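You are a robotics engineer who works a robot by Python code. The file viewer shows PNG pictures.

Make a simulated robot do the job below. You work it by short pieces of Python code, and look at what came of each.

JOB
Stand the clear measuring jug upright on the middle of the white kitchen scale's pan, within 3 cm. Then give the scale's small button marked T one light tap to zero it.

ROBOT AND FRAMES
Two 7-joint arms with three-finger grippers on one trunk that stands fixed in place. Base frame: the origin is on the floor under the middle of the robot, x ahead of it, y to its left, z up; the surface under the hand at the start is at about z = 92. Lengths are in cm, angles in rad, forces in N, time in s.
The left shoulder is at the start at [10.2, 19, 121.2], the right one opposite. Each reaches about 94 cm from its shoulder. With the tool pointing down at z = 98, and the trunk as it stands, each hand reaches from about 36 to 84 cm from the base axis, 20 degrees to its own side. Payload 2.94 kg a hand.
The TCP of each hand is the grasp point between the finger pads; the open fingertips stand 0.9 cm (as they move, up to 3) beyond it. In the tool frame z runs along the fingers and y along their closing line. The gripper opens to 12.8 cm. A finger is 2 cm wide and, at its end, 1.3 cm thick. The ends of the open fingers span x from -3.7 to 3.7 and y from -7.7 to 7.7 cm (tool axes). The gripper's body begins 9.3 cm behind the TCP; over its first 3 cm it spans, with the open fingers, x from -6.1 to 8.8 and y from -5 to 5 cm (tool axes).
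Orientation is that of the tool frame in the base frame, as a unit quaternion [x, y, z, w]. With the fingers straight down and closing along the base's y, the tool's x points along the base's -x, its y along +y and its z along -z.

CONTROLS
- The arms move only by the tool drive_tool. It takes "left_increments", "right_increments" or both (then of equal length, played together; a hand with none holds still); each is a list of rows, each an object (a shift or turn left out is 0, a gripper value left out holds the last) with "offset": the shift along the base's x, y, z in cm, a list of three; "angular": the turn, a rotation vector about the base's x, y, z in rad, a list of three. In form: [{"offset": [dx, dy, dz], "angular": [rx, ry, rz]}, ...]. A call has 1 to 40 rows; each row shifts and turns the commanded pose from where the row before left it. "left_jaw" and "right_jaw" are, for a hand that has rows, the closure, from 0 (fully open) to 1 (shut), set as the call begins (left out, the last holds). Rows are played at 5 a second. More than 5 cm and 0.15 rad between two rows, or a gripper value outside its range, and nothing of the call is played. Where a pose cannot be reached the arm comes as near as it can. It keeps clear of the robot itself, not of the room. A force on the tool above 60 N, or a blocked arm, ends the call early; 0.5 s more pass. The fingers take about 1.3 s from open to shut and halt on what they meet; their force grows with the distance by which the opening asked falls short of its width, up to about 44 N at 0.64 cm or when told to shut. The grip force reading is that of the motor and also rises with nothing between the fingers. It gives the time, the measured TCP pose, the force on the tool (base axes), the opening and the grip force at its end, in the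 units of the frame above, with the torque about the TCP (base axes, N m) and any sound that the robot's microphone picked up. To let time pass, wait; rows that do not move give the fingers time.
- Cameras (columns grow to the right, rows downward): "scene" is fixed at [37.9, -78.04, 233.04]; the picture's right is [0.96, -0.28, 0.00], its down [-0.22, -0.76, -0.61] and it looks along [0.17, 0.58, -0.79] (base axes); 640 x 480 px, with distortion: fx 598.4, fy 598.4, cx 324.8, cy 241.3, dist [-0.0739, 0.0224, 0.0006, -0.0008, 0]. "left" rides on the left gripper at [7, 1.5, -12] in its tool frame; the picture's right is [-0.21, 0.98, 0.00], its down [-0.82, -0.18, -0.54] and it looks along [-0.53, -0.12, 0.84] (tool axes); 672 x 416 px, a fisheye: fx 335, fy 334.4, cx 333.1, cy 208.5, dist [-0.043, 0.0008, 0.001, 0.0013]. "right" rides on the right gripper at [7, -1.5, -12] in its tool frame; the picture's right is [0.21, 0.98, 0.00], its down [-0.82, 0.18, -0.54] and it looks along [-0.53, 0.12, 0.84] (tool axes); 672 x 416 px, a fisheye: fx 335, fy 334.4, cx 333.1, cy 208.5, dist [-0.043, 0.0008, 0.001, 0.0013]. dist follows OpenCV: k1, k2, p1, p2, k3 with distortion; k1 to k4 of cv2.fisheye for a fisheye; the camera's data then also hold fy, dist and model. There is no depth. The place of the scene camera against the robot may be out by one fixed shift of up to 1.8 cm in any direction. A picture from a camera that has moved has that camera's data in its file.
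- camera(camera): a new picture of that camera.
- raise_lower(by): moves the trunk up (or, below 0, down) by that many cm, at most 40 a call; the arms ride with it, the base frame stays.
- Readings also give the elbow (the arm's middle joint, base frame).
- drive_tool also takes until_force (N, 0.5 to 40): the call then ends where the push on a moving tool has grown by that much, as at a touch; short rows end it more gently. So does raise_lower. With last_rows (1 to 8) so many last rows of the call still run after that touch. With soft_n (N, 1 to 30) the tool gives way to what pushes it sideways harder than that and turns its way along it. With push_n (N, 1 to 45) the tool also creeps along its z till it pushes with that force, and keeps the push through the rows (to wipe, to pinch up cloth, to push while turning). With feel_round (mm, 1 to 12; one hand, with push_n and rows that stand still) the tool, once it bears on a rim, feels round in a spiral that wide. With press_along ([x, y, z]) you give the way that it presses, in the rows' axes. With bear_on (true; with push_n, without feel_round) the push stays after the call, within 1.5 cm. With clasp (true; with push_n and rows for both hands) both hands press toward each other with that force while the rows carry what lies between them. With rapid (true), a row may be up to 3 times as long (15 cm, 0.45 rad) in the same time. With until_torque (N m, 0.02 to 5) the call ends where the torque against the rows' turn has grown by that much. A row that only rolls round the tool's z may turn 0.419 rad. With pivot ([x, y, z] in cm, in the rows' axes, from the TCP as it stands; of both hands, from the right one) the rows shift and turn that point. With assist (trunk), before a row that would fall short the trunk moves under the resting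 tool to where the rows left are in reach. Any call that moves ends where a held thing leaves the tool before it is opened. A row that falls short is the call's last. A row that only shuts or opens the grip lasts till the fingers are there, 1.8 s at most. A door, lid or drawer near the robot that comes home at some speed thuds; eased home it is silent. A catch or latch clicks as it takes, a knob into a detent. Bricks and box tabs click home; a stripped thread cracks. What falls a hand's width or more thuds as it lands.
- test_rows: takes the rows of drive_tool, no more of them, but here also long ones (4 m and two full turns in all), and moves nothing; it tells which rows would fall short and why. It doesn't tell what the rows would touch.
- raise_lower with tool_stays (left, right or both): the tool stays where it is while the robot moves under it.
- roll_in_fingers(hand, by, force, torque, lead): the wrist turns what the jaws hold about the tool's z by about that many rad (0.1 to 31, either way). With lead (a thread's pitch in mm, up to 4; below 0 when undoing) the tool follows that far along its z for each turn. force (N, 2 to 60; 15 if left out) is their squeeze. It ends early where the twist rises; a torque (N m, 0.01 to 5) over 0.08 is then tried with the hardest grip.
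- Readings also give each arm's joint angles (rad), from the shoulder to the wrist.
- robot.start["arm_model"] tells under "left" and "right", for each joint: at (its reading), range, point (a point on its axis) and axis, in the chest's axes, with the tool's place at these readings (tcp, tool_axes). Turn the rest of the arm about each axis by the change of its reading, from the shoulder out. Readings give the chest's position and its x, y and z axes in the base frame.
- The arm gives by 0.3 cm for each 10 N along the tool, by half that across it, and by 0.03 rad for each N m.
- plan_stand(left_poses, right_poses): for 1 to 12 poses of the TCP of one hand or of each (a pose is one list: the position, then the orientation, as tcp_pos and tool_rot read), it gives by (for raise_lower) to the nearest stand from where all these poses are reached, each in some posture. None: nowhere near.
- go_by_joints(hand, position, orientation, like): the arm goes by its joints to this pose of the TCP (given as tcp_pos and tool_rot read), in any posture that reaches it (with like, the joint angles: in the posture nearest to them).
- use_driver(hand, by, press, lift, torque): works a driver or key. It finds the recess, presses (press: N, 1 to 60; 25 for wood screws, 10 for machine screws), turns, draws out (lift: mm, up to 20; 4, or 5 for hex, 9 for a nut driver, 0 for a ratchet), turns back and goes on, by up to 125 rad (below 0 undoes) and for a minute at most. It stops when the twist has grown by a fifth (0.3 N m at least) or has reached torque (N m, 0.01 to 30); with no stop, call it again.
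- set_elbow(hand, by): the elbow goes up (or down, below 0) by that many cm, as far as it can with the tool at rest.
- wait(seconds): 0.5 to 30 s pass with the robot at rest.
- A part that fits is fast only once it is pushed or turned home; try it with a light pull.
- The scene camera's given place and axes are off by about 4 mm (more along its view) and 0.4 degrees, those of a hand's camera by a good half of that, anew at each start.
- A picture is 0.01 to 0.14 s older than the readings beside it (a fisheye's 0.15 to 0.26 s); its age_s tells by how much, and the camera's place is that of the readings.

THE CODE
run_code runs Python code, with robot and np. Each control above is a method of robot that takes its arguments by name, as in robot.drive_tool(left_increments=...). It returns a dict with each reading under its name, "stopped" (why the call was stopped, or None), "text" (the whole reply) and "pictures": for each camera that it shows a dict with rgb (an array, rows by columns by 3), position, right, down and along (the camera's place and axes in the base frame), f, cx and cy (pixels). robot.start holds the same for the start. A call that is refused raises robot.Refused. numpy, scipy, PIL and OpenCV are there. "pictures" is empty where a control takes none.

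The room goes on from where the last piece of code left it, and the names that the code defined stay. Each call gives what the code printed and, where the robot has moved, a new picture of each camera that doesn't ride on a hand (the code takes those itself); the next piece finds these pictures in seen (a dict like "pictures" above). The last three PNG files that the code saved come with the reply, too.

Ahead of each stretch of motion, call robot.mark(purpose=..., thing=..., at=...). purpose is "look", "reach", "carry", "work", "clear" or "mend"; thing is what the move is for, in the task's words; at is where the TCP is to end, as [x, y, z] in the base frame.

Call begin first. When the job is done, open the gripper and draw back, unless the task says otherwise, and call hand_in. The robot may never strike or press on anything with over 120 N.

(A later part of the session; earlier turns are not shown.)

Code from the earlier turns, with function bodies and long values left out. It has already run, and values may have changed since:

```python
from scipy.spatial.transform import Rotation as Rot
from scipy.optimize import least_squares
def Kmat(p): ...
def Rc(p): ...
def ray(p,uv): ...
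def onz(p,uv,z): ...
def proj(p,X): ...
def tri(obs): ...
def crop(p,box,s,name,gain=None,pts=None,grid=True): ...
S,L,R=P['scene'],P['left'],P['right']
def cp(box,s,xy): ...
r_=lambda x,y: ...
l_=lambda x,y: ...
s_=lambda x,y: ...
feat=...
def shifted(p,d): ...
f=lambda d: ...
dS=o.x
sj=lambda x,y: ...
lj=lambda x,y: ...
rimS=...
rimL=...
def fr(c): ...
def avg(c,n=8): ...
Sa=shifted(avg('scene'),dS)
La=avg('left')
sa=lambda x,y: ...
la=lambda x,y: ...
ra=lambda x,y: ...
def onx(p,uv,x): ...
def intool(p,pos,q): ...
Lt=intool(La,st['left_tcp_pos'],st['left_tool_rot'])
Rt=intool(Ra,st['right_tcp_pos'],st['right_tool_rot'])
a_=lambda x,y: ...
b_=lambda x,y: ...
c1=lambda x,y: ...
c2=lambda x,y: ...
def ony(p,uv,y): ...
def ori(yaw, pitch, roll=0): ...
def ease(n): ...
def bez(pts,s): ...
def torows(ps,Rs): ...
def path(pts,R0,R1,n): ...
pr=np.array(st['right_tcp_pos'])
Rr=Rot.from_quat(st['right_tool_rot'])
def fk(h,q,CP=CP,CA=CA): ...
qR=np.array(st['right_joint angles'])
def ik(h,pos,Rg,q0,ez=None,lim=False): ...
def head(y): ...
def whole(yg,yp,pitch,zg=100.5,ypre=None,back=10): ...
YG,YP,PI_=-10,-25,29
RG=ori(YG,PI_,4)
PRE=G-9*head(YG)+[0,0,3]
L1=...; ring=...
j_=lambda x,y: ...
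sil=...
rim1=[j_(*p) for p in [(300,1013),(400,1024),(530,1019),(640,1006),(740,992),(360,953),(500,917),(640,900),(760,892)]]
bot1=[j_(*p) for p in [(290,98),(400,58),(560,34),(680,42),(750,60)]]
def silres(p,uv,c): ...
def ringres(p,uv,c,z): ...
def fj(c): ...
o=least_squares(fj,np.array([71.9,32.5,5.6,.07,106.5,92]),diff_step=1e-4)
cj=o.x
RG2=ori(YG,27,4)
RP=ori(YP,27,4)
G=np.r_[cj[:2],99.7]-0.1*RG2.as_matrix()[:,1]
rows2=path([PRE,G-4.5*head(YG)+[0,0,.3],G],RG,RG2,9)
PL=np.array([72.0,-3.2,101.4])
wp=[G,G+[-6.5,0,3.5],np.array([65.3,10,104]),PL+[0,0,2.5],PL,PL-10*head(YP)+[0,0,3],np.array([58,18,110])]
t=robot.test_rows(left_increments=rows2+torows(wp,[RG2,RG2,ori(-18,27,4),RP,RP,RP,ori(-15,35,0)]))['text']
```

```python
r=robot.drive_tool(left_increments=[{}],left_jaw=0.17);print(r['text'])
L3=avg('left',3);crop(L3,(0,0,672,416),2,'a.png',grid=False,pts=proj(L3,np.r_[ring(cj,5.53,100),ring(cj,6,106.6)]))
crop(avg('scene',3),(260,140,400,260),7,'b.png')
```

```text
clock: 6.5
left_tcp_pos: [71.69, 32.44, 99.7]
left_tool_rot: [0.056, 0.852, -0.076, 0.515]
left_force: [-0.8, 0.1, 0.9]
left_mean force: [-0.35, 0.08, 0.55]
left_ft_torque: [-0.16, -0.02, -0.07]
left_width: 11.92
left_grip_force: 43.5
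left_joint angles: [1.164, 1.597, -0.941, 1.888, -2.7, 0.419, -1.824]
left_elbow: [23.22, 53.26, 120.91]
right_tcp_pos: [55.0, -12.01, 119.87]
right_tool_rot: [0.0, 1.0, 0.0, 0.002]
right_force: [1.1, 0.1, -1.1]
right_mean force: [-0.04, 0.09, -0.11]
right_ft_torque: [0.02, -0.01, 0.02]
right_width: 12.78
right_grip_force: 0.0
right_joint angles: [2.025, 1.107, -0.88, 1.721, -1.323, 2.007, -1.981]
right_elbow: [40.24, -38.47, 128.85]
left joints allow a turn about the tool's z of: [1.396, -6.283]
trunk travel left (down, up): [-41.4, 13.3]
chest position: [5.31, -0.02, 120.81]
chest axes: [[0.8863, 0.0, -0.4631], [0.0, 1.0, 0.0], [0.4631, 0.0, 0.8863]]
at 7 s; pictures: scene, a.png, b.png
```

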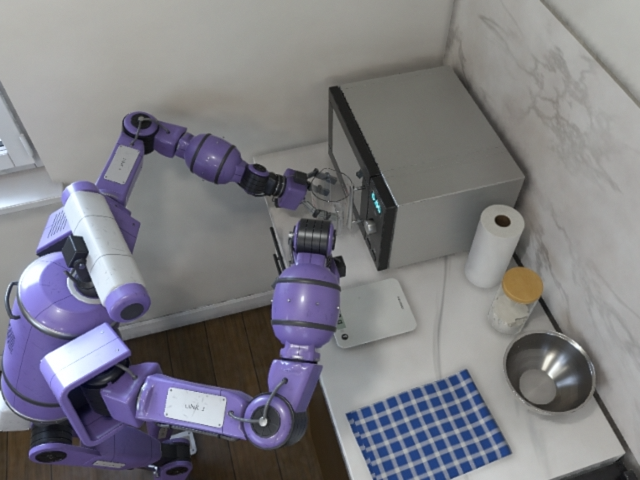

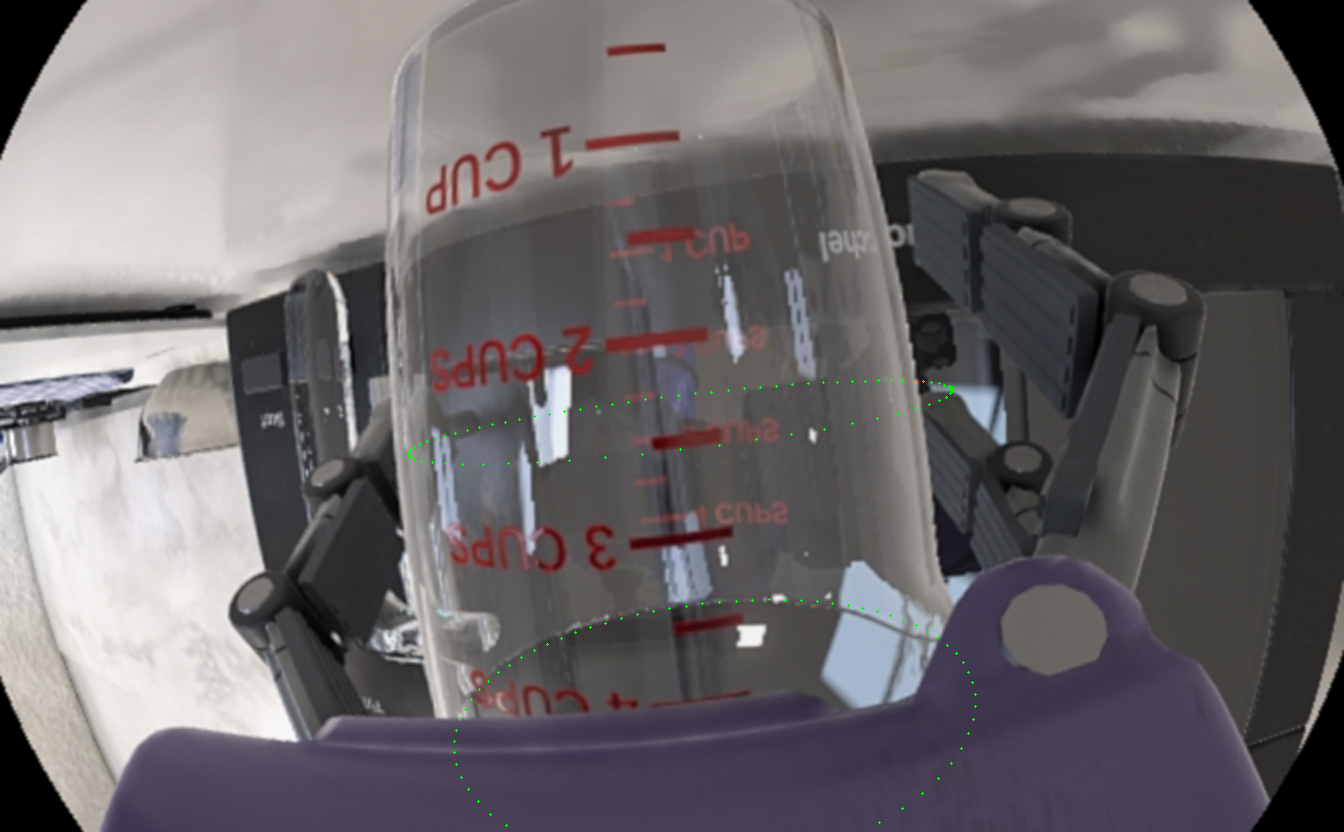

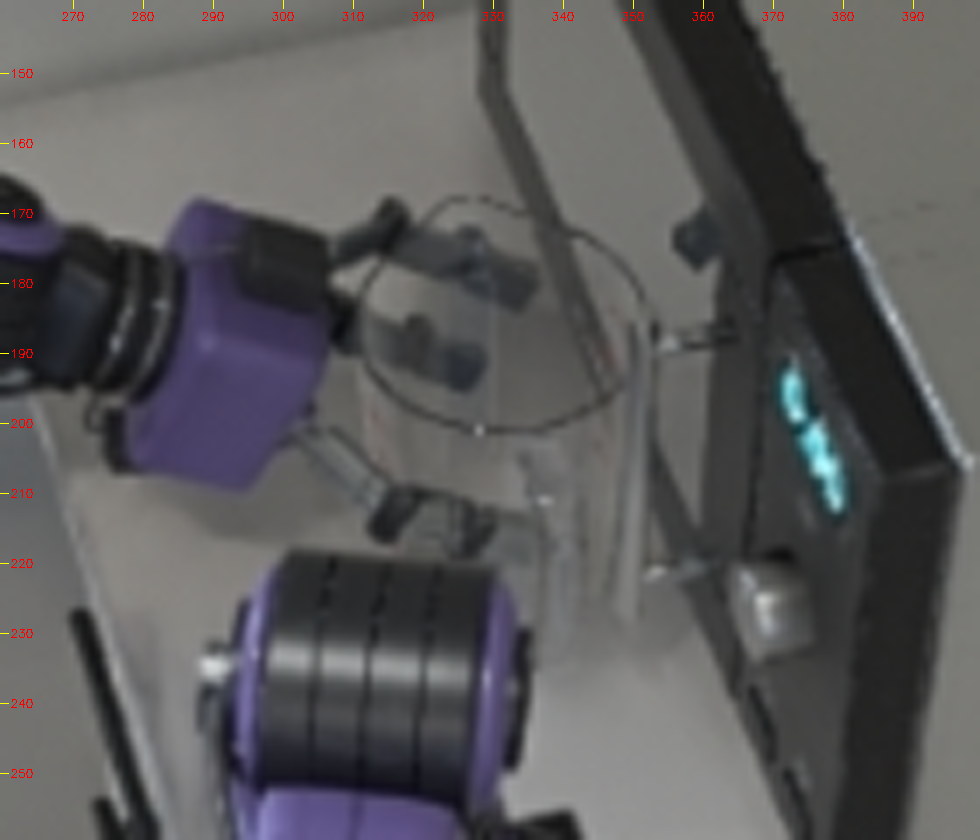

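```python
robot.mark(purpose='carry',thing='clear measuring jug',at=PL.tolist())
W1=G+[-6.3,-1.5,4]
r=robot.drive_tool(left_increments=path([G,G+[-.3,0,2.5],G+[-4,0,4],W1],RG2,RG2,8));print(r['text'])
L4=avg('left',3);dG=np.array(r['left_tcp_pos'])-G
crop(L4,(0,0,672,416),2,'a.png',grid=False,pts=proj(L4,np.r_[ring(cj,5.53,100),ring(cj,6,106.6)]+dG))
crop(avg('scene',3),(240,130,380,250),7,'b.png')
R4=avg('right',3);crop(R4,(430,140,672,340),4,'c.png')
```

```text
clock: 8.4
left_tcp_pos: [65.45, 31.03, 103.6]
left_tool_rot: [0.057, 0.851, -0.075, 0.516]
left_force: [0.3, 0.3, -1.6]
left_ft_torque: [0.0, -0.01, 0.02]
left_width: 11.92
left_grip_force: 43.9
left_joint angles: [1.077, 1.778, -0.855, 2.135, -2.765, 0.49, -1.651]
left_elbow: [19.19, 54.4, 125.64]
right_tcp_pos: [55.04, -12.0, 119.85]
right_tool_rot: [0.0, 1.0, 0.0, 0.001]
right_force: [-0.8, -0.3, 0.1]
right_ft_torque: [0.03, -0.03, -0.01]
right_width: 12.78
right_grip_force: 0.0
right_joint angles: [2.025, 1.107, -0.88, 1.719, -1.323, 2.007, -1.981]
right_elbow: [40.24, -38.47, 128.85]
left joints allow a turn about the tool's z of: [1.396, -6.283]
trunk travel left (down, up): [-41.4, 13.3]
chest position: [5.35, -0.0, 120.8]
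chest axes: [[0.8862, 0.0, -0.4634], [0.0, 1.0, -0.0001], [0.4634, 0.0, 0.8862]]
at 8 s; pictures: scene, a.png, b.png, c.png
```

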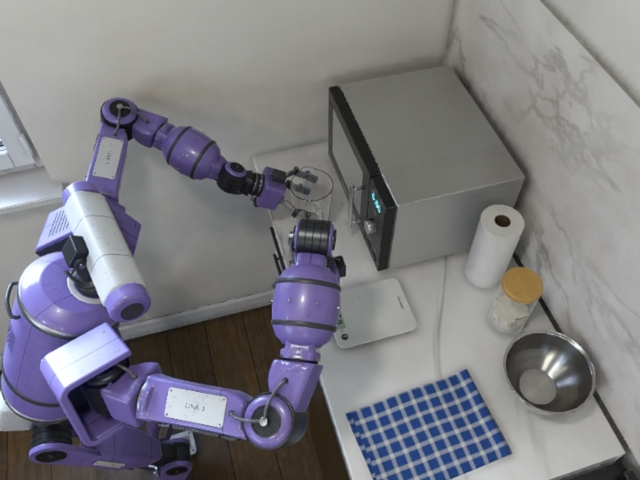

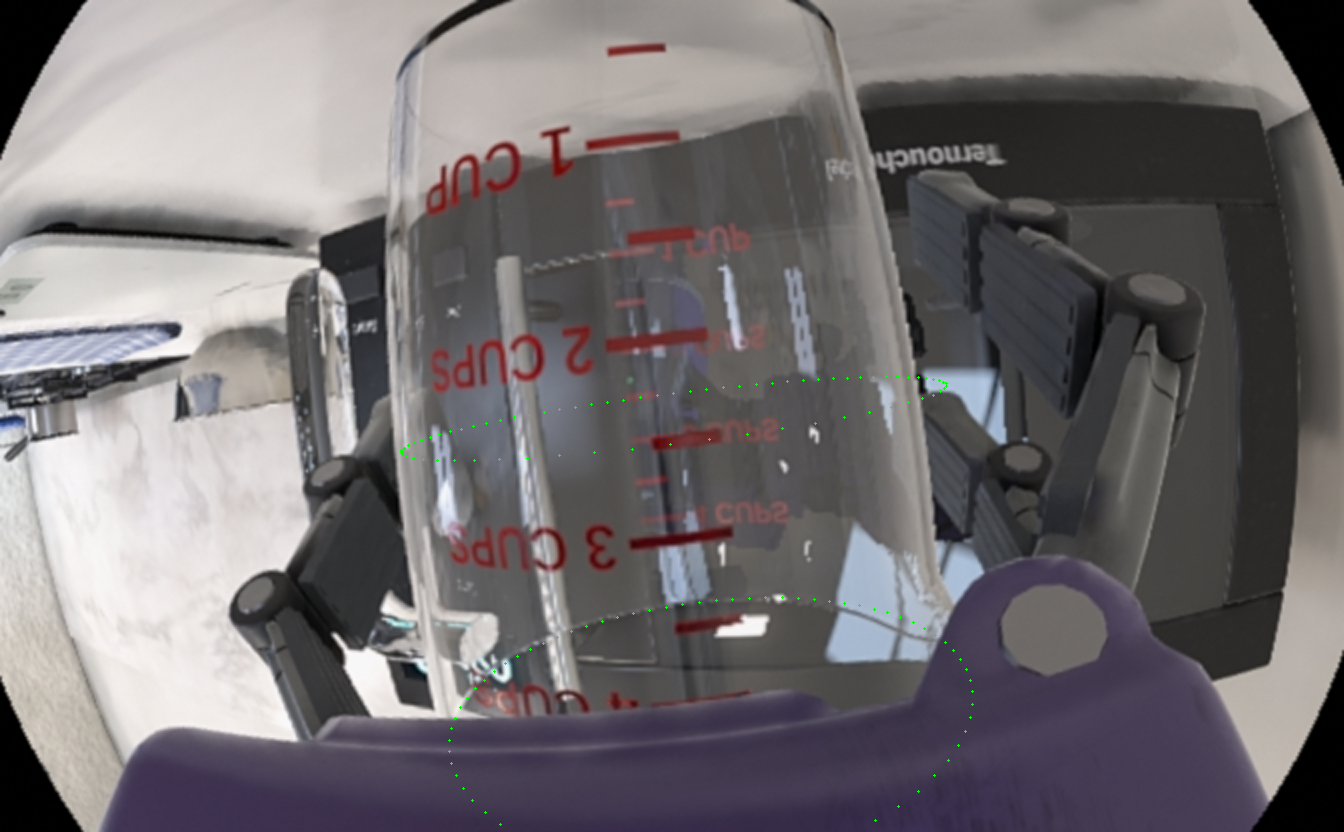

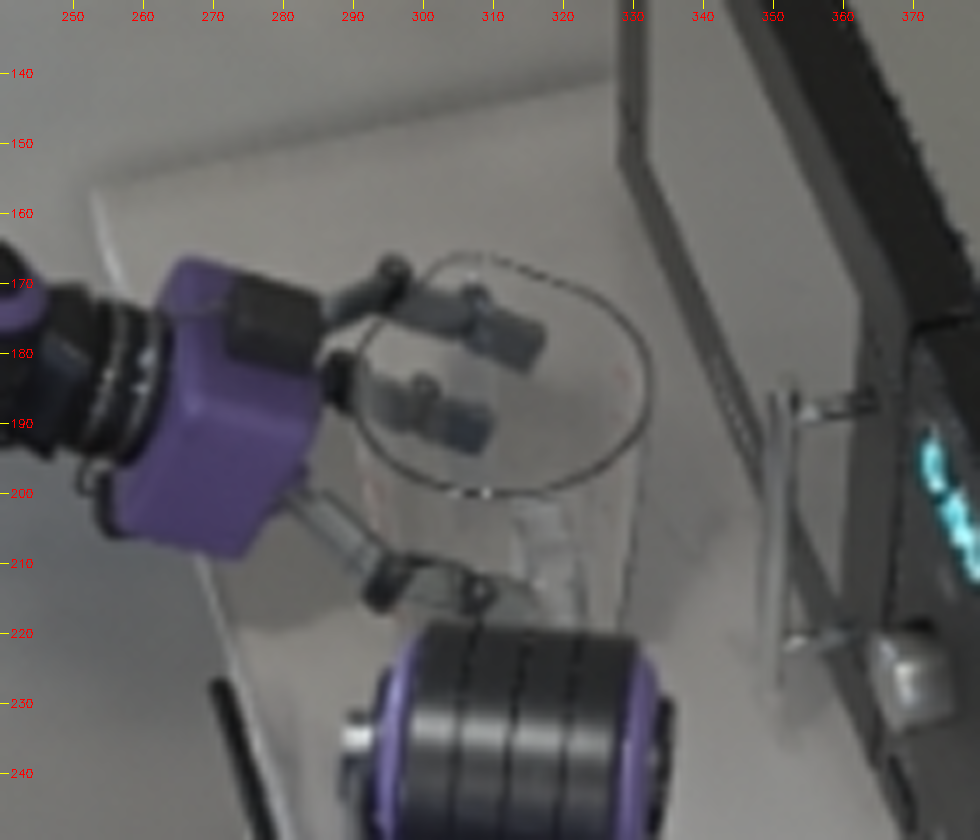

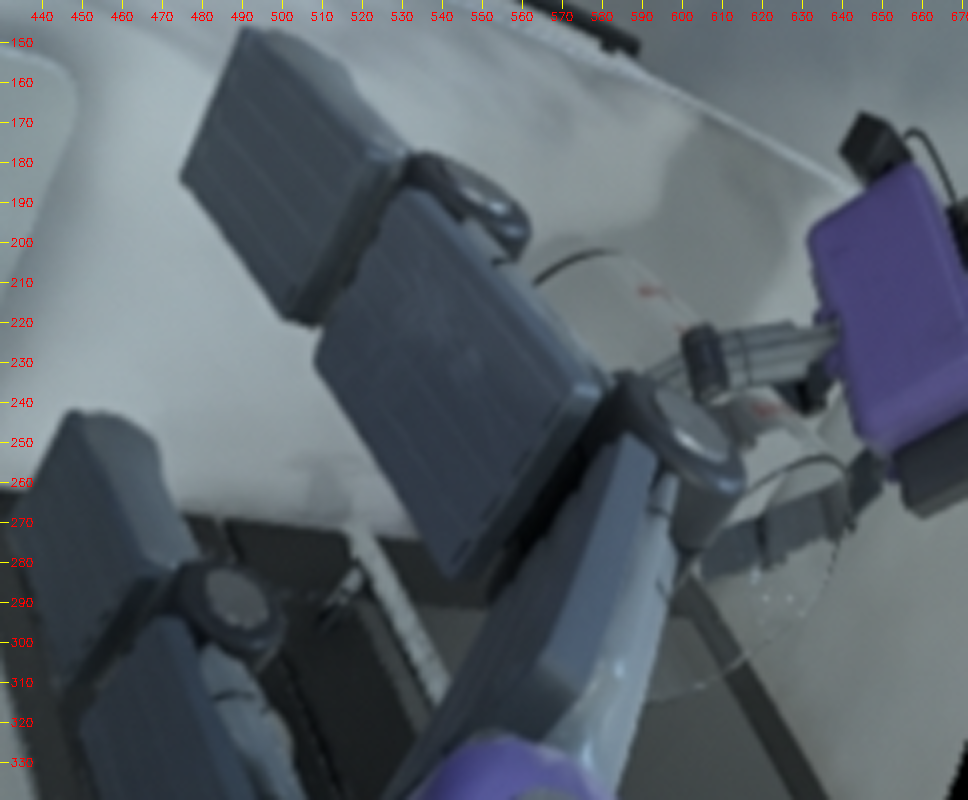

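```python
YP=-22;RP=ori(YP,27,4)
PL=np.array([72.3,-3.0,101.2]);AB=PL+[0,0,1.6]
cpts=[W1,np.array([64.8,14,104.5]),np.array([66,-2,105]),AB+[-.5,0,1.5],AB]
C=np.array([bez(cpts,s) for s in np.linspace(0,1,100)])
for nm,o_ in [('bar',(74.8,22.5)),('knob',(77,14)),('corner',(78.8,8.6))]: print(nm,np.linalg.norm(C[:,:2]-o_,axis=1).min()-6.1)
rows3=path(cpts,RG2,RP,16)
Tb=np.array([63.5,-8.75,93.75]);tip=np.array([.8,-7.1,.8])
RT=ori(0,55,-22);Rm=RT.as_matrix();TT=Tb-Rm@tip;print('tap tcp',TT,Rm)
import itertools
def boxpts(a,b,c,n=5): return np.array(list(itertools.product(*[np.linspace(*k,n) for k in (a,b,c)])))
parts={'thumb':boxpts((-1,1),(-7.7,-6.4),(-7,.9)),'fingers':boxpts((-3.7,3.7),(6.4,7.7),(-7,.9)),'body':boxpts((-6.1,8.8),(-5,5),(-15,-9.3),9)}
for k,v in parts.items():
    X=TT+v@Rm.T;print(k,'low',X[:,2].min().round(2),'to jug',(np.hypot(X[:,0]-72.4,X[:,1]+3.2)-np.minimum(6.1,5+.07*(X[:,2]-93.5))).min().round(2))
WAIT=np.array([57,-21,114.])
rowsR=path([pr,WAIT],Rr,RT,10)+[{}]*6
print(robot.test_rows(left_increments=rows3,right_increments=rowsR)['text'])
wl=[AB,PL,PL-10*head(YP)+[0,0,2],np.array([57,22,110.]),np.array([57,22,110.]),np.array([57,22,110.])]
wr=[WAIT,WAIT,WAIT,WAIT,TT+[0,0,4],TT]
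print(robot.test_rows(left_increments=rows3+torows(wl,[RP,RP,RP]+[ori(-15,40,0)]*3),right_increments=rowsR+torows(wr,[RT]*6))['text'])
for pos in (WAIT,TT):
    q,e=ik('right',pos,RT,qR,lim=True);print(q,e,fk('right',q)[2][3:6])
```

```text
bar 3.3423769597587825
knob 5.12365448437566
corner 6.064341883152615
tap tcp [63.7  -2.58 97.44] [[-0.82  0.    0.57]
 [ 0.21  0.93  0.31]
 [-0.53  0.37 -0.76]]
thumb low 93.34 to jug 3.95
fingers low 97.19 to jug 2.4
body low 97.95 to jug 2.95
every row is in reach
every row is in reach
[ 1.7   1.8  -0.95  2.24 -1.57  0.96 -2.01] 0.0002813109232092947 [[ 20.35 -52.93 130.14]
 [ 29.29 -46.31 131.45]
 [ 43.35 -28.31 132.08]]
[ 1.44  1.02 -0.9   2.06 -2.3   1.23 -1.68] 0.00022824314495170671 [[ 37.73 -40.99 111.06]
 [ 43.69 -31.56 112.04]
 [ 50.04  -9.89 115.53]]
at 8 s; pictures: scene
```

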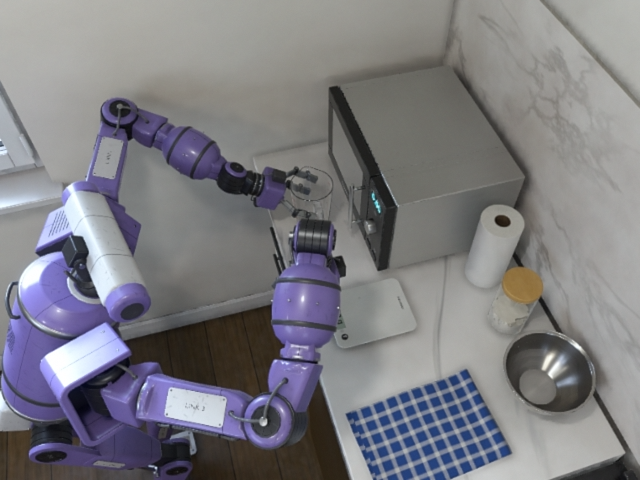

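```python
WAIT=np.array([57,-19,114.])
rowsR=path([pr,WAIT],Rr,RT,10)+[{}]*6
robot.mark(purpose='carry',thing='clear measuring jug',at=PL.tolist())
r=robot.drive_tool(left_increments=rows3,right_increments=rowsR);print(r['text'])
L5=avg('left',3);R5=avg('right',3)
crop(L5,(0,0,672,416),2,'a.png',grid=False)
c=np.array(r['left_tcp_pos'])+[.1,-.2,0]
crop(R5,(0,0,672,416),2,'b.png',grid=False,pts=proj(R5,np.r_[ring(c,4.9,c[2]-7.7),ring(c,6,c[2]+6.9),[Tb]]))
crop(avg('scene',3),(280,220,430,360),7,'c.png')
```

```text
clock: 11.9
left_tcp_pos: [72.1, -3.07, 102.84]
left_tool_rot: [0.142, 0.842, -0.127, 0.505]
left_force: [0.0, -0.1, -1.6]
left_ft_torque: [-0.01, 0.03, 0.01]
left_width: 11.92
left_grip_force: 43.1
left_joint angles: [1.545, 0.911, -1.023, 1.913, -2.738, 1.018, -1.948]
left_elbow: [40.73, 37.09, 111.22]
right_tcp_pos: [57.08, -18.87, 113.88]
right_tool_rot: [0.056, 0.937, 0.18, 0.293]
right_force: [-1.1, 0.3, 1.0]
right_ft_torque: [-0.03, 0.03, 0.0]
right_width: 12.78
right_grip_force: 0.0
right_joint angles: [1.504, 1.7, -0.679, 2.239, -1.623, 1.077, -1.948]
right_elbow: [23.18, -52.46, 127.27]
left joints allow a turn about the tool's z of: [0.175, -5.585]
right joints allow a turn about the tool's z of: [4.887, -1.047]
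trunk travel left (down, up): [-41.4, 13.3]
chest position: [5.31, -0.05, 120.55]
chest axes: [[0.8841, 0.0, -0.4672], [0.0, 1.0, 0.0], [0.4672, 0.0, 0.8841]]
at 12 s; pictures: scene, a.png, b.png, c.png
```

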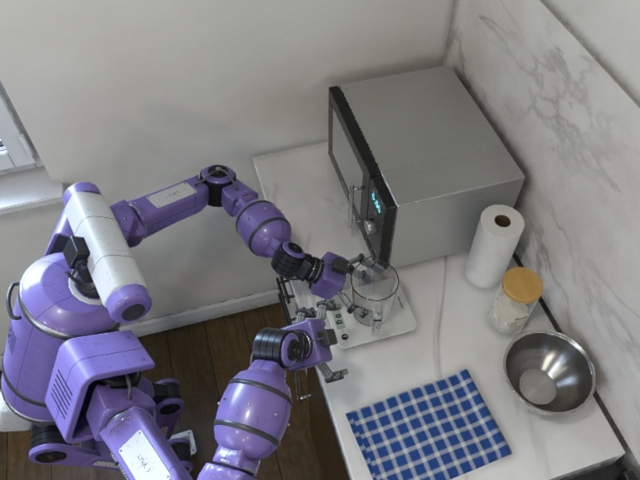

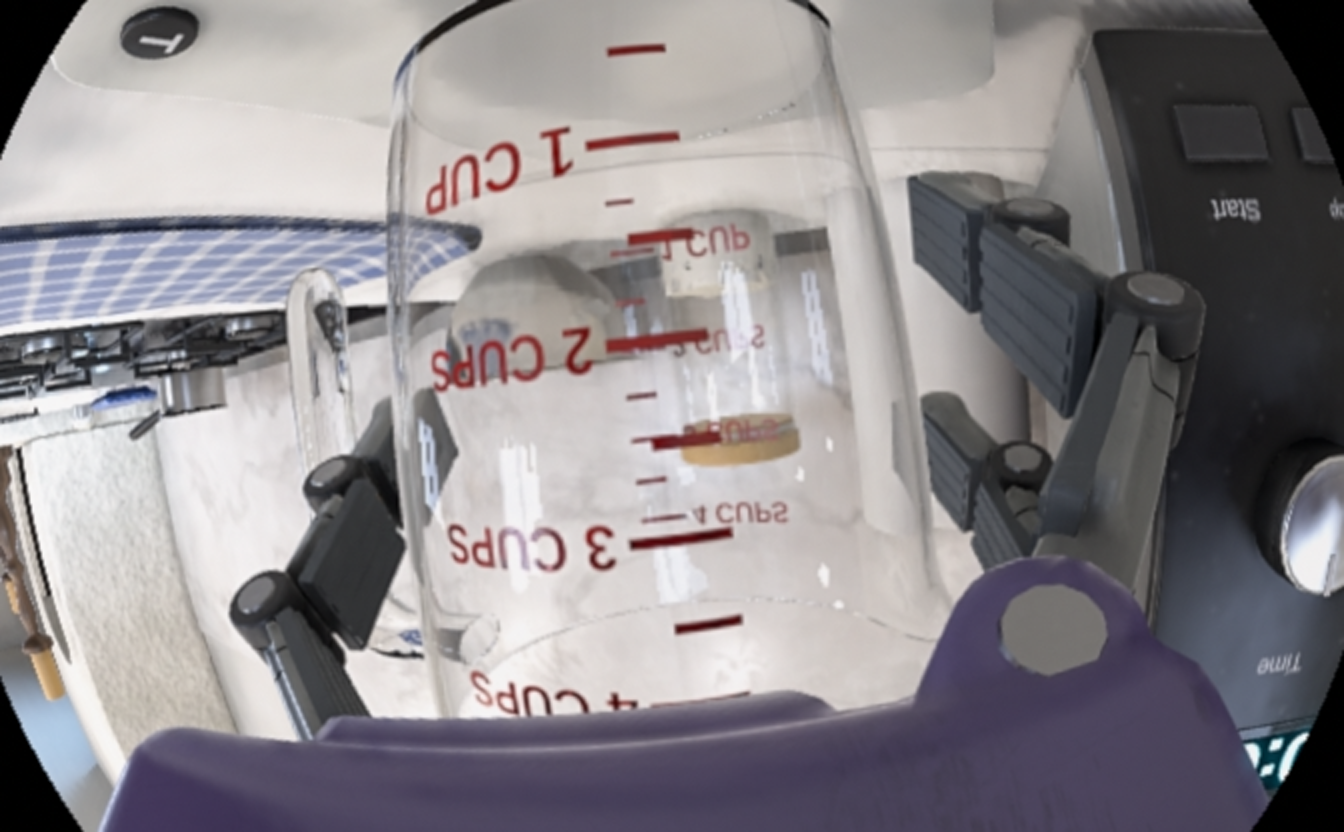

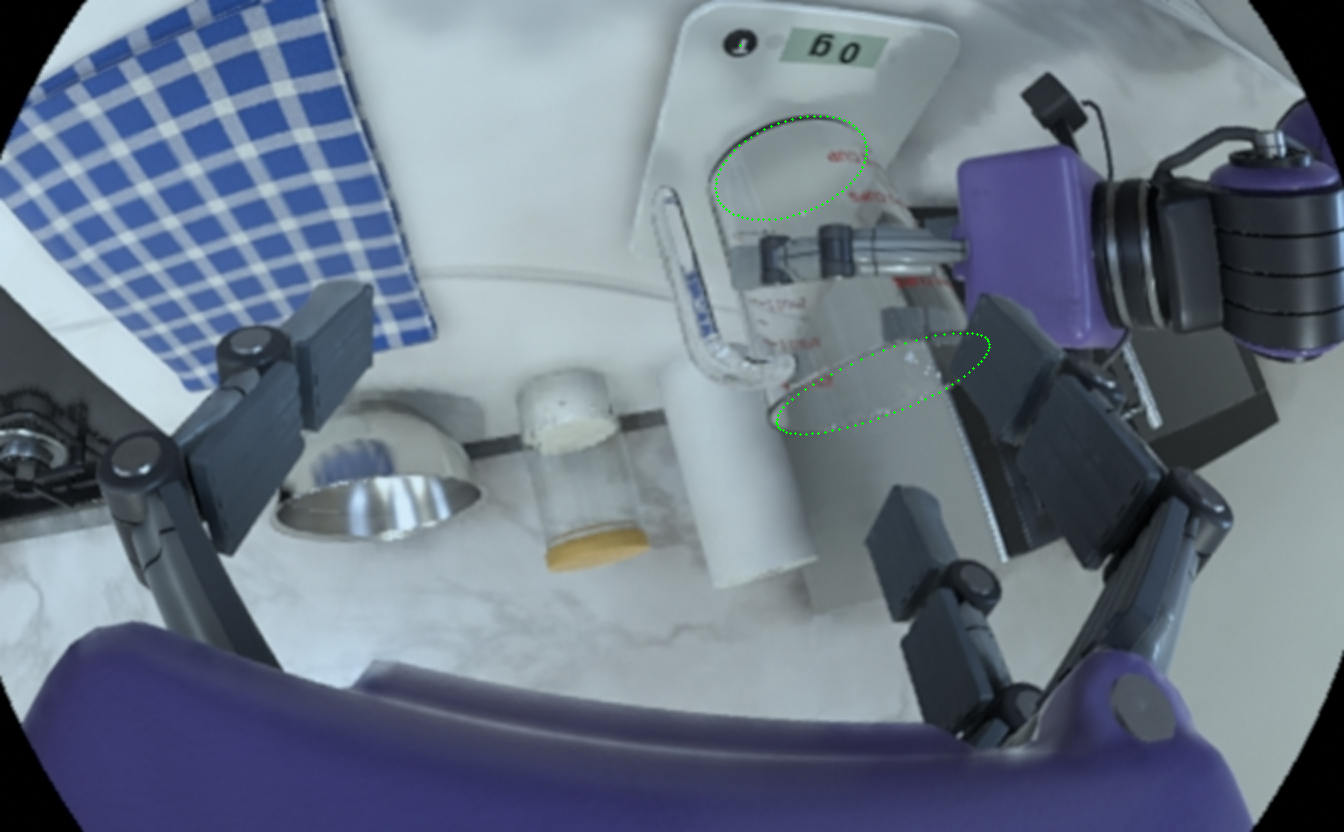

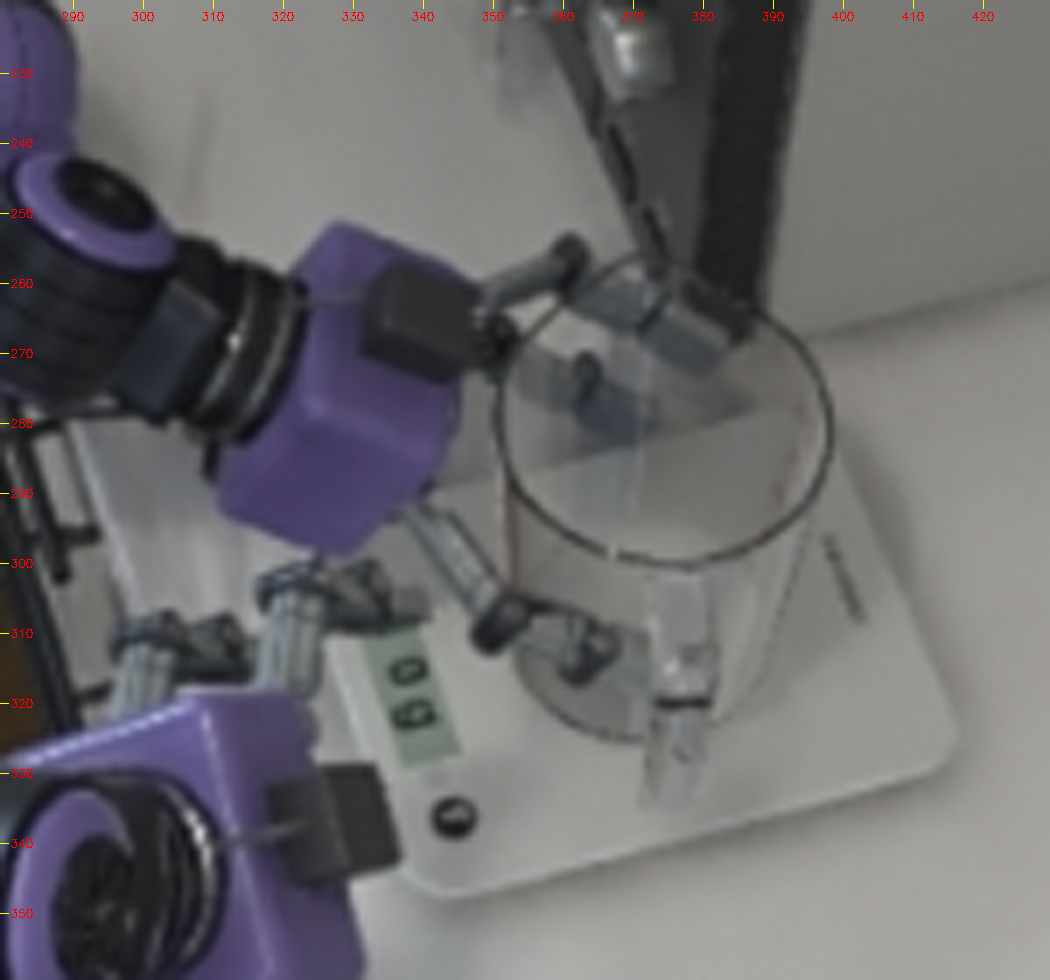

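```python
robot.mark(purpose='carry',thing='clear measuring jug',at=PL.tolist())
r=robot.drive_tool(left_increments=[{'offset':[0,0.05,-.35]}]*3+[{'offset':[0,0,-.12]}]*11,until_force=2.5);print(r['text'])
R6=avg('right',3)
crop(R6,(300,0,560,230),4,'a.png',grid=False)
```

```text
clock: 13.9
left_tcp_pos: [72.26, -2.8, 101.47]
left_tool_rot: [0.142, 0.841, -0.128, 0.506]
left_force: [-0.6, 0.5, 0.4]
left_ft_torque: [-0.03, -0.01, 0.01]
left_width: 11.92
left_grip_force: 43.4
left_joint angles: [1.52, 0.909, -1.028, 1.908, -2.765, 0.998, -1.939]
left_elbow: [40.0, 37.07, 110.64]
right_tcp_pos: [57.07, -18.87, 113.88]
right_tool_rot: [0.057, 0.937, 0.18, 0.293]
right_force: [-0.7, 0.2, 0.2]
right_ft_torque: [0.01, 0.01, 0.02]
right_width: 12.78
right_grip_force: 0.1
right_joint angles: [1.504, 1.7, -0.679, 2.239, -1.623, 1.077, -1.948]
right_elbow: [23.18, -52.46, 127.27]
left joints allow a turn about the tool's z of: [0.175, -5.585]
trunk travel left (down, up): [-41.3, 13.4]
chest position: [5.29, -0.05, 120.55]
chest axes: [[0.8842, 0.0, -0.4671], [0.0, 1.0, 0.0], [0.4671, 0.0, 0.8842]]
stopped in row 7 (left hand): the force on the tool changed by as much as was asked; the commanded pose now lies on the row's line, as far along as the tool got
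at 14 s; pictures: scene, a.png
```

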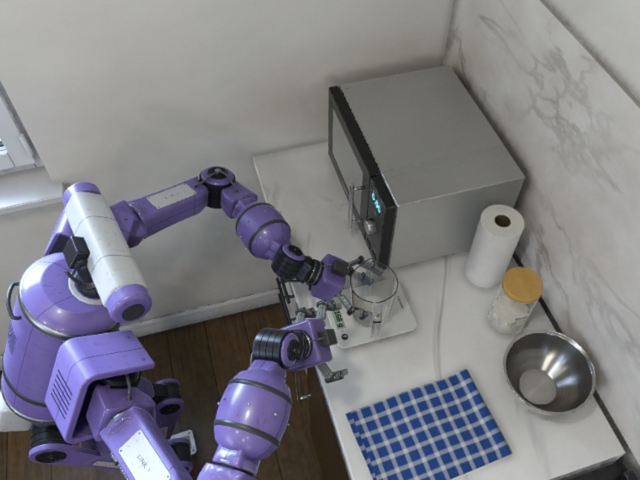

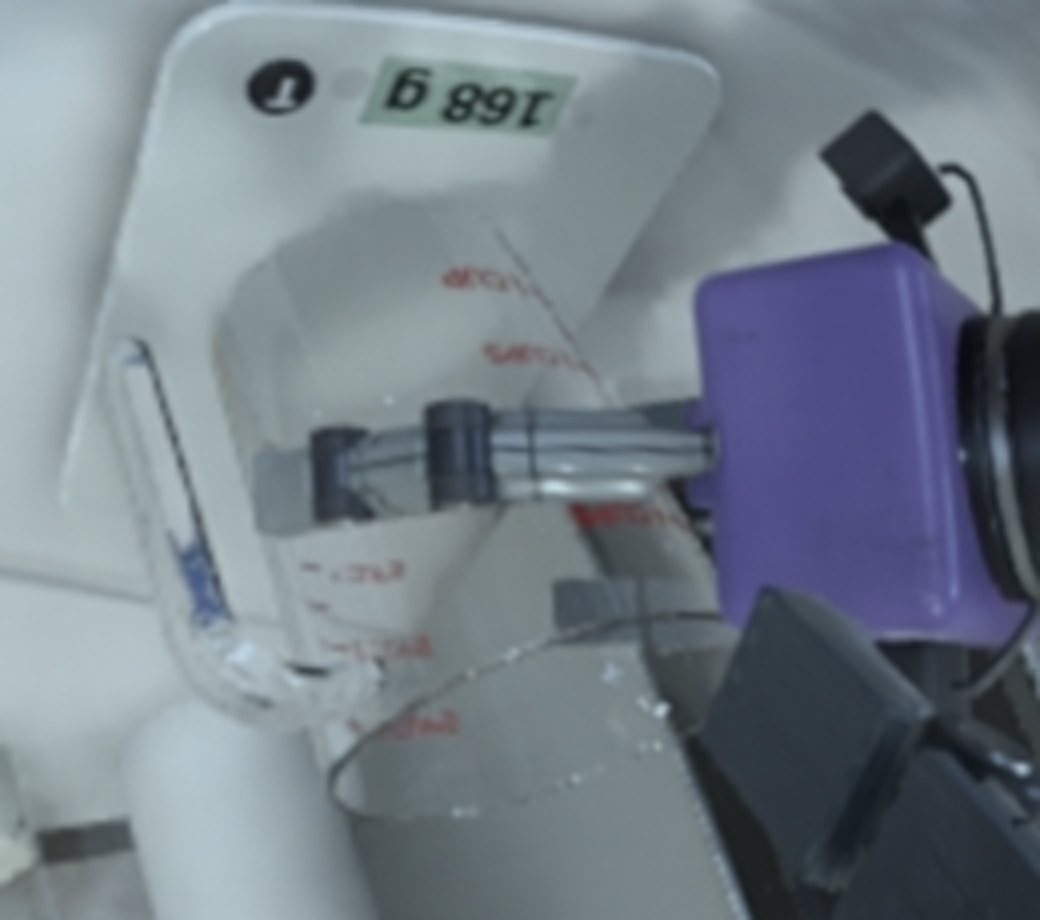

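```python
from scipy.interpolate import CubicSpline
pl=np.array(r['left_tcp_pos']);h=head(YP);lf=head(YP+90)
END=np.array([58,20,110.]);REND=ori(-15,38,2)
k=np.array([pl,pl-3*h+.1*lf,pl-6*h+.15*lf+[0,0,.4],pl-9*h+.6*lf+[0,0,1.4],pl-12.5*h+3.5*lf+[0,0,3.3],END])
d=np.r_[0,np.cumsum(np.linalg.norm(np.diff(k,axis=0),axis=1))];cs=CubicSpline(d,k,bc_type='natural')
s=ease(15)*d[-1];rv=(REND*RP.inv()).as_rotvec()
ps=cs(s);Rs=[Rot.from_rotvec(rv*np.clip((x-10)/(d[-1]-10),0,1))*RP for x in s]
print(np.c_[(ps-pl)@h,(ps-pl)@lf,ps[:,2]])
rows4=[{}]+torows(ps,Rs)
t=robot.test_rows(left_increments=rows4)['text'];print(t)
if t.startswith('every'):
    robot.mark(purpose='clear',thing='clear measuring jug',at=END.tolist())
    r=robot.drive_tool(left_increments=[{}],left_jaw=0);print(r['left_width'],r['left_force'])
    if r['left_width']>12.7:
        r=robot.drive_tool(left_increments=rows4[1:]);print(r['text'])
    R7=avg('right',4);crop(R7,(300,0,560,230),4,'a.png',grid=False,pts=proj(R7,np.r_[ring((72,-3.2),4.9,93.6),ring((72,-3.2),6,108.3)]))
    S7=shifted(avg('scene',4),dS);crop(S7,(300,240,430,360),7,'b.png',pts=proj(S7,np.r_[ring((72,-3.2),4.9,93.6),ring((72,-3.2),6,108.3)]))
    crop(L5,(45,0,115,45),14,'c.png')
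```

```text
[[  0.     0.   101.47]
 [ -0.39   0.02 101.46]
 [ -1.48   0.06 101.44]
 [ -3.16   0.1  101.48]
 [ -5.31   0.13 101.73]
 [ -7.8    0.29 102.4 ]
 [-10.18   1.24 103.43]
 [-12.21   3.16 104.59]
 [-14.08   5.39 105.72]
 [-15.84   7.62 106.74]
 [-17.44   9.75 107.64]
 [-18.86  11.7  108.43]
 [-20.05  13.36 109.07]
 [-20.96  14.66 109.57]
 [-21.55  15.5  109.89]
 [-21.76  15.8  110.  ]]
every row is in reach
12.79 [-0.1, 0.0, 0.4]
clock: 17.7
left_tcp_pos: [58.02, 19.9, 110.17]
left_tool_rot: [0.109, 0.893, -0.074, 0.431]
left_force: [-0.3, -0.1, 0.4]
left_ft_torque: [0.0, 0.04, 0.0]
left_width: 12.79
left_grip_force: 0.1
left_joint angles: [1.395, 1.749, -0.787, 2.403, -2.161, 0.918, -2.007]
left_elbow: [21.37, 53.51, 126.96]
right_tcp_pos: [57.07, -18.87, 113.88]
right_tool_rot: [0.057, 0.937, 0.18, 0.293]
right_force: [-0.3, -0.2, 0.5]
right_ft_torque: [-0.01, -0.03, 0.02]
right_width: 12.78
right_grip_force: 0.0
right_joint angles: [1.504, 1.7, -0.679, 2.239, -1.623, 1.077, -1.948]
right_elbow: [23.18, -52.46, 127.27]
left joints allow a turn about the tool's z of: [0.873, -5.934]
trunk travel left (down, up): [-41.3, 13.4]
chest position: [5.3, -0.05, 120.55]
chest axes: [[0.8842, 0.0, -0.4672], [0.0, 1.0, 0.0], [0.4672, 0.0, 0.8842]]
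at 18 s; pictures: scene, a.png, b.png, c.png
```

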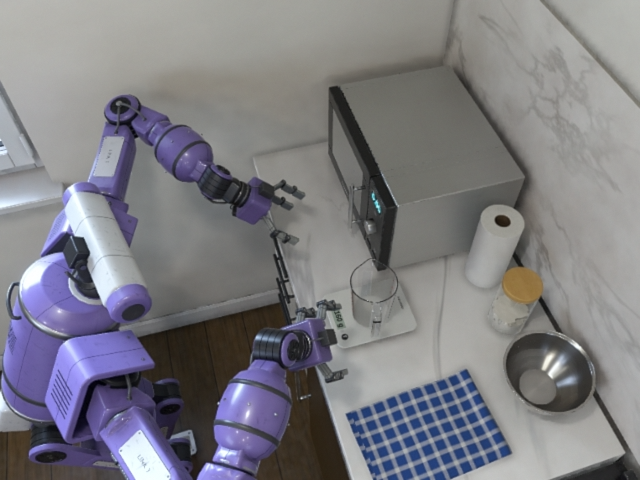

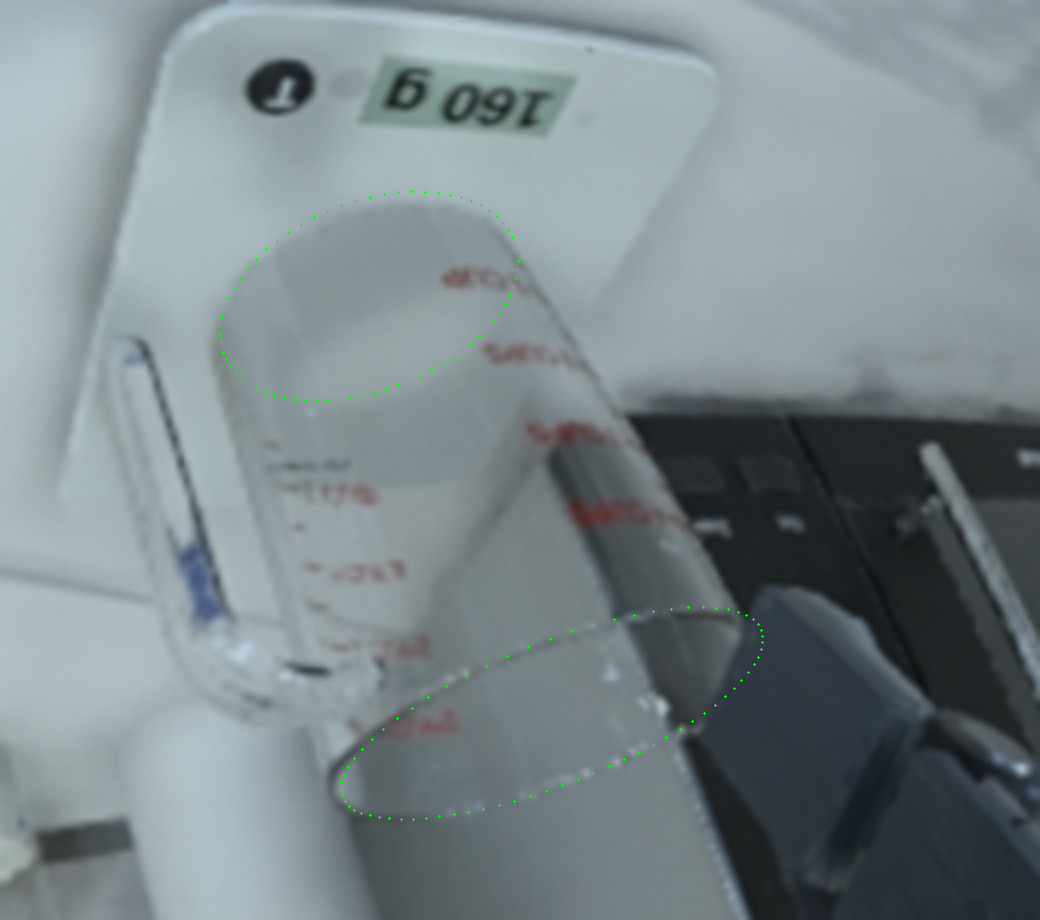

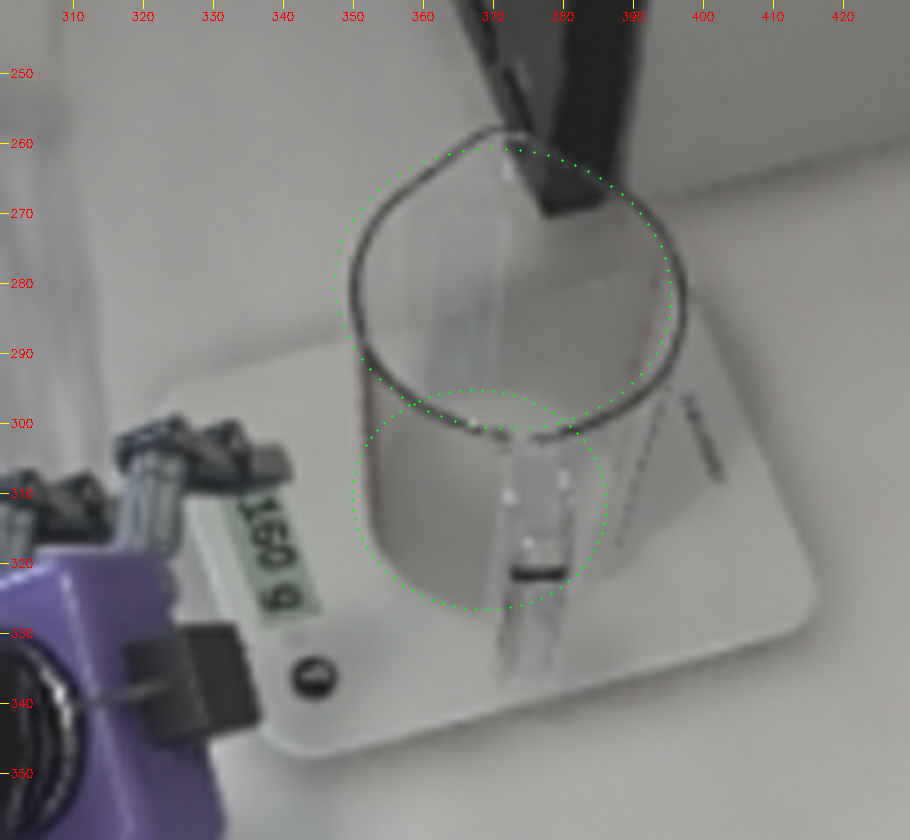

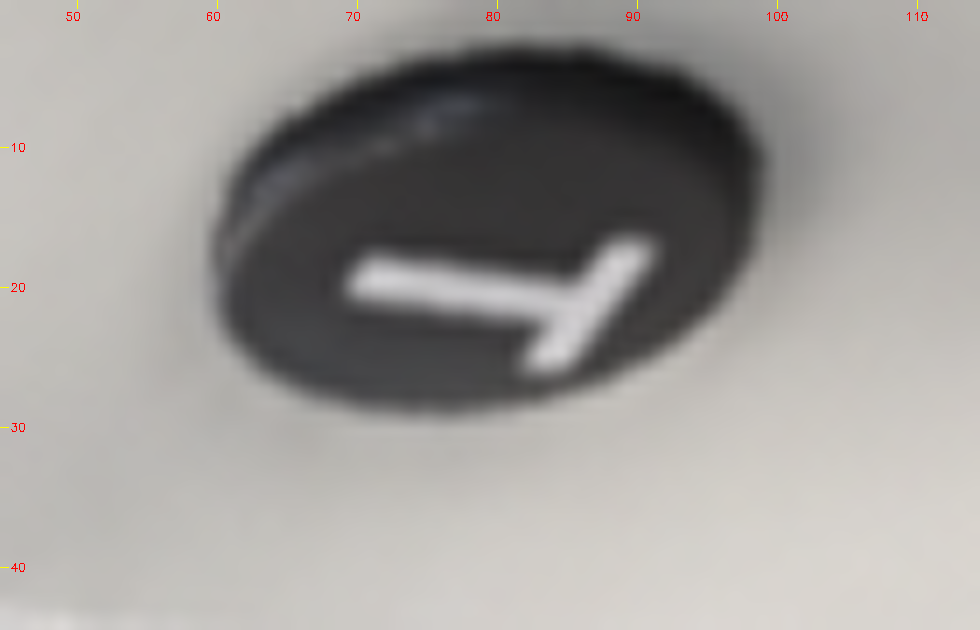

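```python
t5=lambda x,y:cp((45,0),14,(x,y)); t7=lambda x,y:cp((300,0),4,(x,y))
a=tri([(L5,t5(588,305)),(R7,t7(283,103)),(R,r_(388,238))]);b=tri([(L5,t5(358,277)),(R7,t7(286,78)),(R,r_(393,201))]);print(a,b)
zb=(a[0][2]+b[0][2])/2
Q=onz(L5,[t5(*p) for p in [(218,290),(280,380),(420,412),(560,395),(690,320),(730,220),(680,150),(540,108),(400,145),(280,200)]],zb)[:,:2]
o=least_squares(lambda c:np.linalg.norm(Q-c[:2],axis=1)-c[2],[*Q.mean(0),1]);print(o.x,o.fun)
# thumb outline in tool frame
print(ony(Rt,[c2(1405,68),c2(1407,262),c2(1272,425),c2(1250,215)],-6.39))
print(onx(Rt,[c2(1405,68),c2(1380,50),c2(1330,45),c2(1285,57),c2(1255,105),c2(1185,175)],1.0))
print(ony(Rt,[b_(355,60),b_(277,248),b_(140,540),b_(62,690)],6.39))
print(onx(Lt,[a_(68,625),a_(100,612),a_(150,608),a_(190,625),a_(215,685)],-1.7))
```

```text
(array([63.86, -8.73, 94.05]), [0.25, 0.17, 0.1]) (array([63.07, -8.83, 93.98]), [0.27, 0.16, 0.11])
[63.73 -8.87  0.85] [ 0.01  0.01  0.01  0.01 -0.03 -0.01  0.02  0.06 -0.05 -0.02]
[[ 1.45 -6.39 -0.36]
 [-0.39 -6.39 -0.28]
 [-0.2  -6.39 -3.07]
 [ 1.55 -6.39 -3.17]]
[[ 1.   -6.78  0.59]
 [ 1.   -7.16  0.88]
 [ 1.   -7.65  0.83]
 [ 1.   -7.93  0.45]
 [ 1.   -7.73 -0.54]
 [ 1.   -7.69 -1.85]]
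[[ 3.61  6.39  0.94]
 [ 1.62  6.39  0.93]
 [-1.9   6.39  0.91]
 [-4.05  6.39  0.92]]
[[-1.7   6.21  0.39]
 [-1.7   6.58  0.5 ]
 [-1.7   7.07  0.4 ]
 [-1.7   7.33  0.01]
 [-1.7   7.16 -0.94]]
at 18 s; pictures: none, as the robot has not moved
```

```python
def adj(p,v):
    q=dict(p);M=Rc(p);q['position']=p['position']+M@v[:3];M2=M@Rot.from_rotvec(np.radians(v[3:6])).as_matrix()
    q['right'],q['down'],q['along']=M2.T;return q
uR=np.array([c2(1405,68),c2(1407,262),c2(1250,215),c2(1272,425),b_(355,60),b_(277,248),b_(518,222),b_(405,422),b_(140,540),b_(62,690),c2(1097,205),b_(643,268),b_(337,772),c2(817,492),b_(910,560)])
uL=np.array([c1(540,62),c1(617,217),c1(432,252),c1(522,405),a_(51,78),a_(63,293),a_(218,180),a_(215,430),a_(68,625),a_(65,790),c1(303,288),a_(368,162),a_(315,795),c1(118,598),a_(717,385)])
def model(g):
    zt,zb,w,ky,k1,k2,kx,kx2,ky2=g;y=6.4
    return np.array([[w,-y,zt],[-w,-y,zt],[w,-y,zb],[-w,-y,zb],[2.7+w,y,zt],[2.7-w,y,zt],[2.7+w,y,zb],[2.7-w,y,zb],[-2.7+w,y,zt],[-2.7-w,y,zt],[kx,-ky,k1],[2.7+kx,ky,k1],[-2.7+kx,ky,k1],[kx2,-ky2,k2],[2.7+kx2,ky2,k2]])
g0=np.array([.8,-2.3,.97,7.1,-3,-6.7,1.1,1.2,7.1])
W=[[('L',L5,t5(588,305)),('R',R7,t7(283,103)),('R',R,r_(388,238))],[('L',L5,t5(358,277)),('R',R7,t7(286,78)),('R',R,r_(393,201))],
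[('R',R,feat['dispNL'][0]),('L',L,feat['dispNL'][1]),('R',R7,t7(579,76))],[('R',R,feat['dispFL'][0]),('L',L,feat['dispFL'][1]),('R',R7,t7(547,137))],
[('R',R,feat['dispFR'][0]),('R',R7,t7(359,123))],[('R',R,feat['logo'][0]),('L',L,feat['logo'][1]),('R',R7,t7(311,466))],[('R',R,feat['spot'][0]),('L',L,feat['spot'][1])]]
def fc(v):
    V={'R':v[:6],'L':v[6:12]};M=model(v[12:]);e=[(proj(adj(Rt,V['R']),M)-uR).ravel()/1.2,(proj(adj(Lt,V['L']),M)-uL).ravel()/1.2]
    for w in W:
        ob=[(adj(p,V[k]),u) for k,p,u in w];X,_=tri(ob)
        for p,u in ob: e.append(np.cross(ray(p,u)[0],X-p['position'])/.08)
    return np.r_[np.concatenate(e),v[:12]/np.tile([.2,.2,.4,.25,.25,.25],2),(v[12:]-g0)/np.array([.1,.5,.1,.5,.5,.5,.3,.3,.5])]
o=least_squares(fc,np.r_[np.zeros(12),g0]);vR,vL=o.x[:6],o.x[6:12];print(vR,vL,o.x[12:],o.fun[:60],sep='\n')
for w in W: print(tri([(adj(p,{'R':vR,'L':vL}[k]),u) for k,p,u in w]))
```

```text
[ 0.27  0.01  0.32 -0.13  0.08 -0.3 ]
[-0.03 -0.18 -0.21 -0.04  0.03 -0.19]
[ 0.68 -2.22  0.94  7.6  -2.49 -6.14  1.01  1.05  7.61]
[-0.03 -0.76 -0.73 -1.32  0.94  0.58 -0.13  1.46  0.56  0.03  0.42 -0.57
 -1.12 -0.83  0.14  0.88 -0.85  1.06  0.21 -1.26  1.04 -0.58 -0.23 -0.85
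  0.09  1.19 -0.26  0.28  0.18  0.14  0.06  0.06 -0.33  0.3  -0.4  -0.41
  0.76  2.01  0.17 -0.43  0.42 -1.09 -1.39 -0.44 -0.83 -0.02  0.25  1.04
 -0.13 -0.66  0.57 -1.06  0.98  0.35  0.91  0.88  0.08  0.18 -0.41 -0.43]
(array([63.85, -8.49, 94.13]), [0.01, 0.04, 0.03])
(array([63.07, -8.59, 94.07]), [0.0, 0.05, 0.05])
(array([62.32, -0.02, 93.73]), [0.05, 0.02, 0.03])
(array([64.65, -0.02, 93.8 ]), [0.07, 0.01, 0.07])
(array([64.61, -6.03, 93.89]), [0.05, 0.05])
(array([80.75, -2.7 , 93.93]), [0.23, 0.03, 0.21])
(array([70.72,  1.76, 93.81]), [0.01, 0.01])
at 18 s; pictures: none, as the robot has not moved
```

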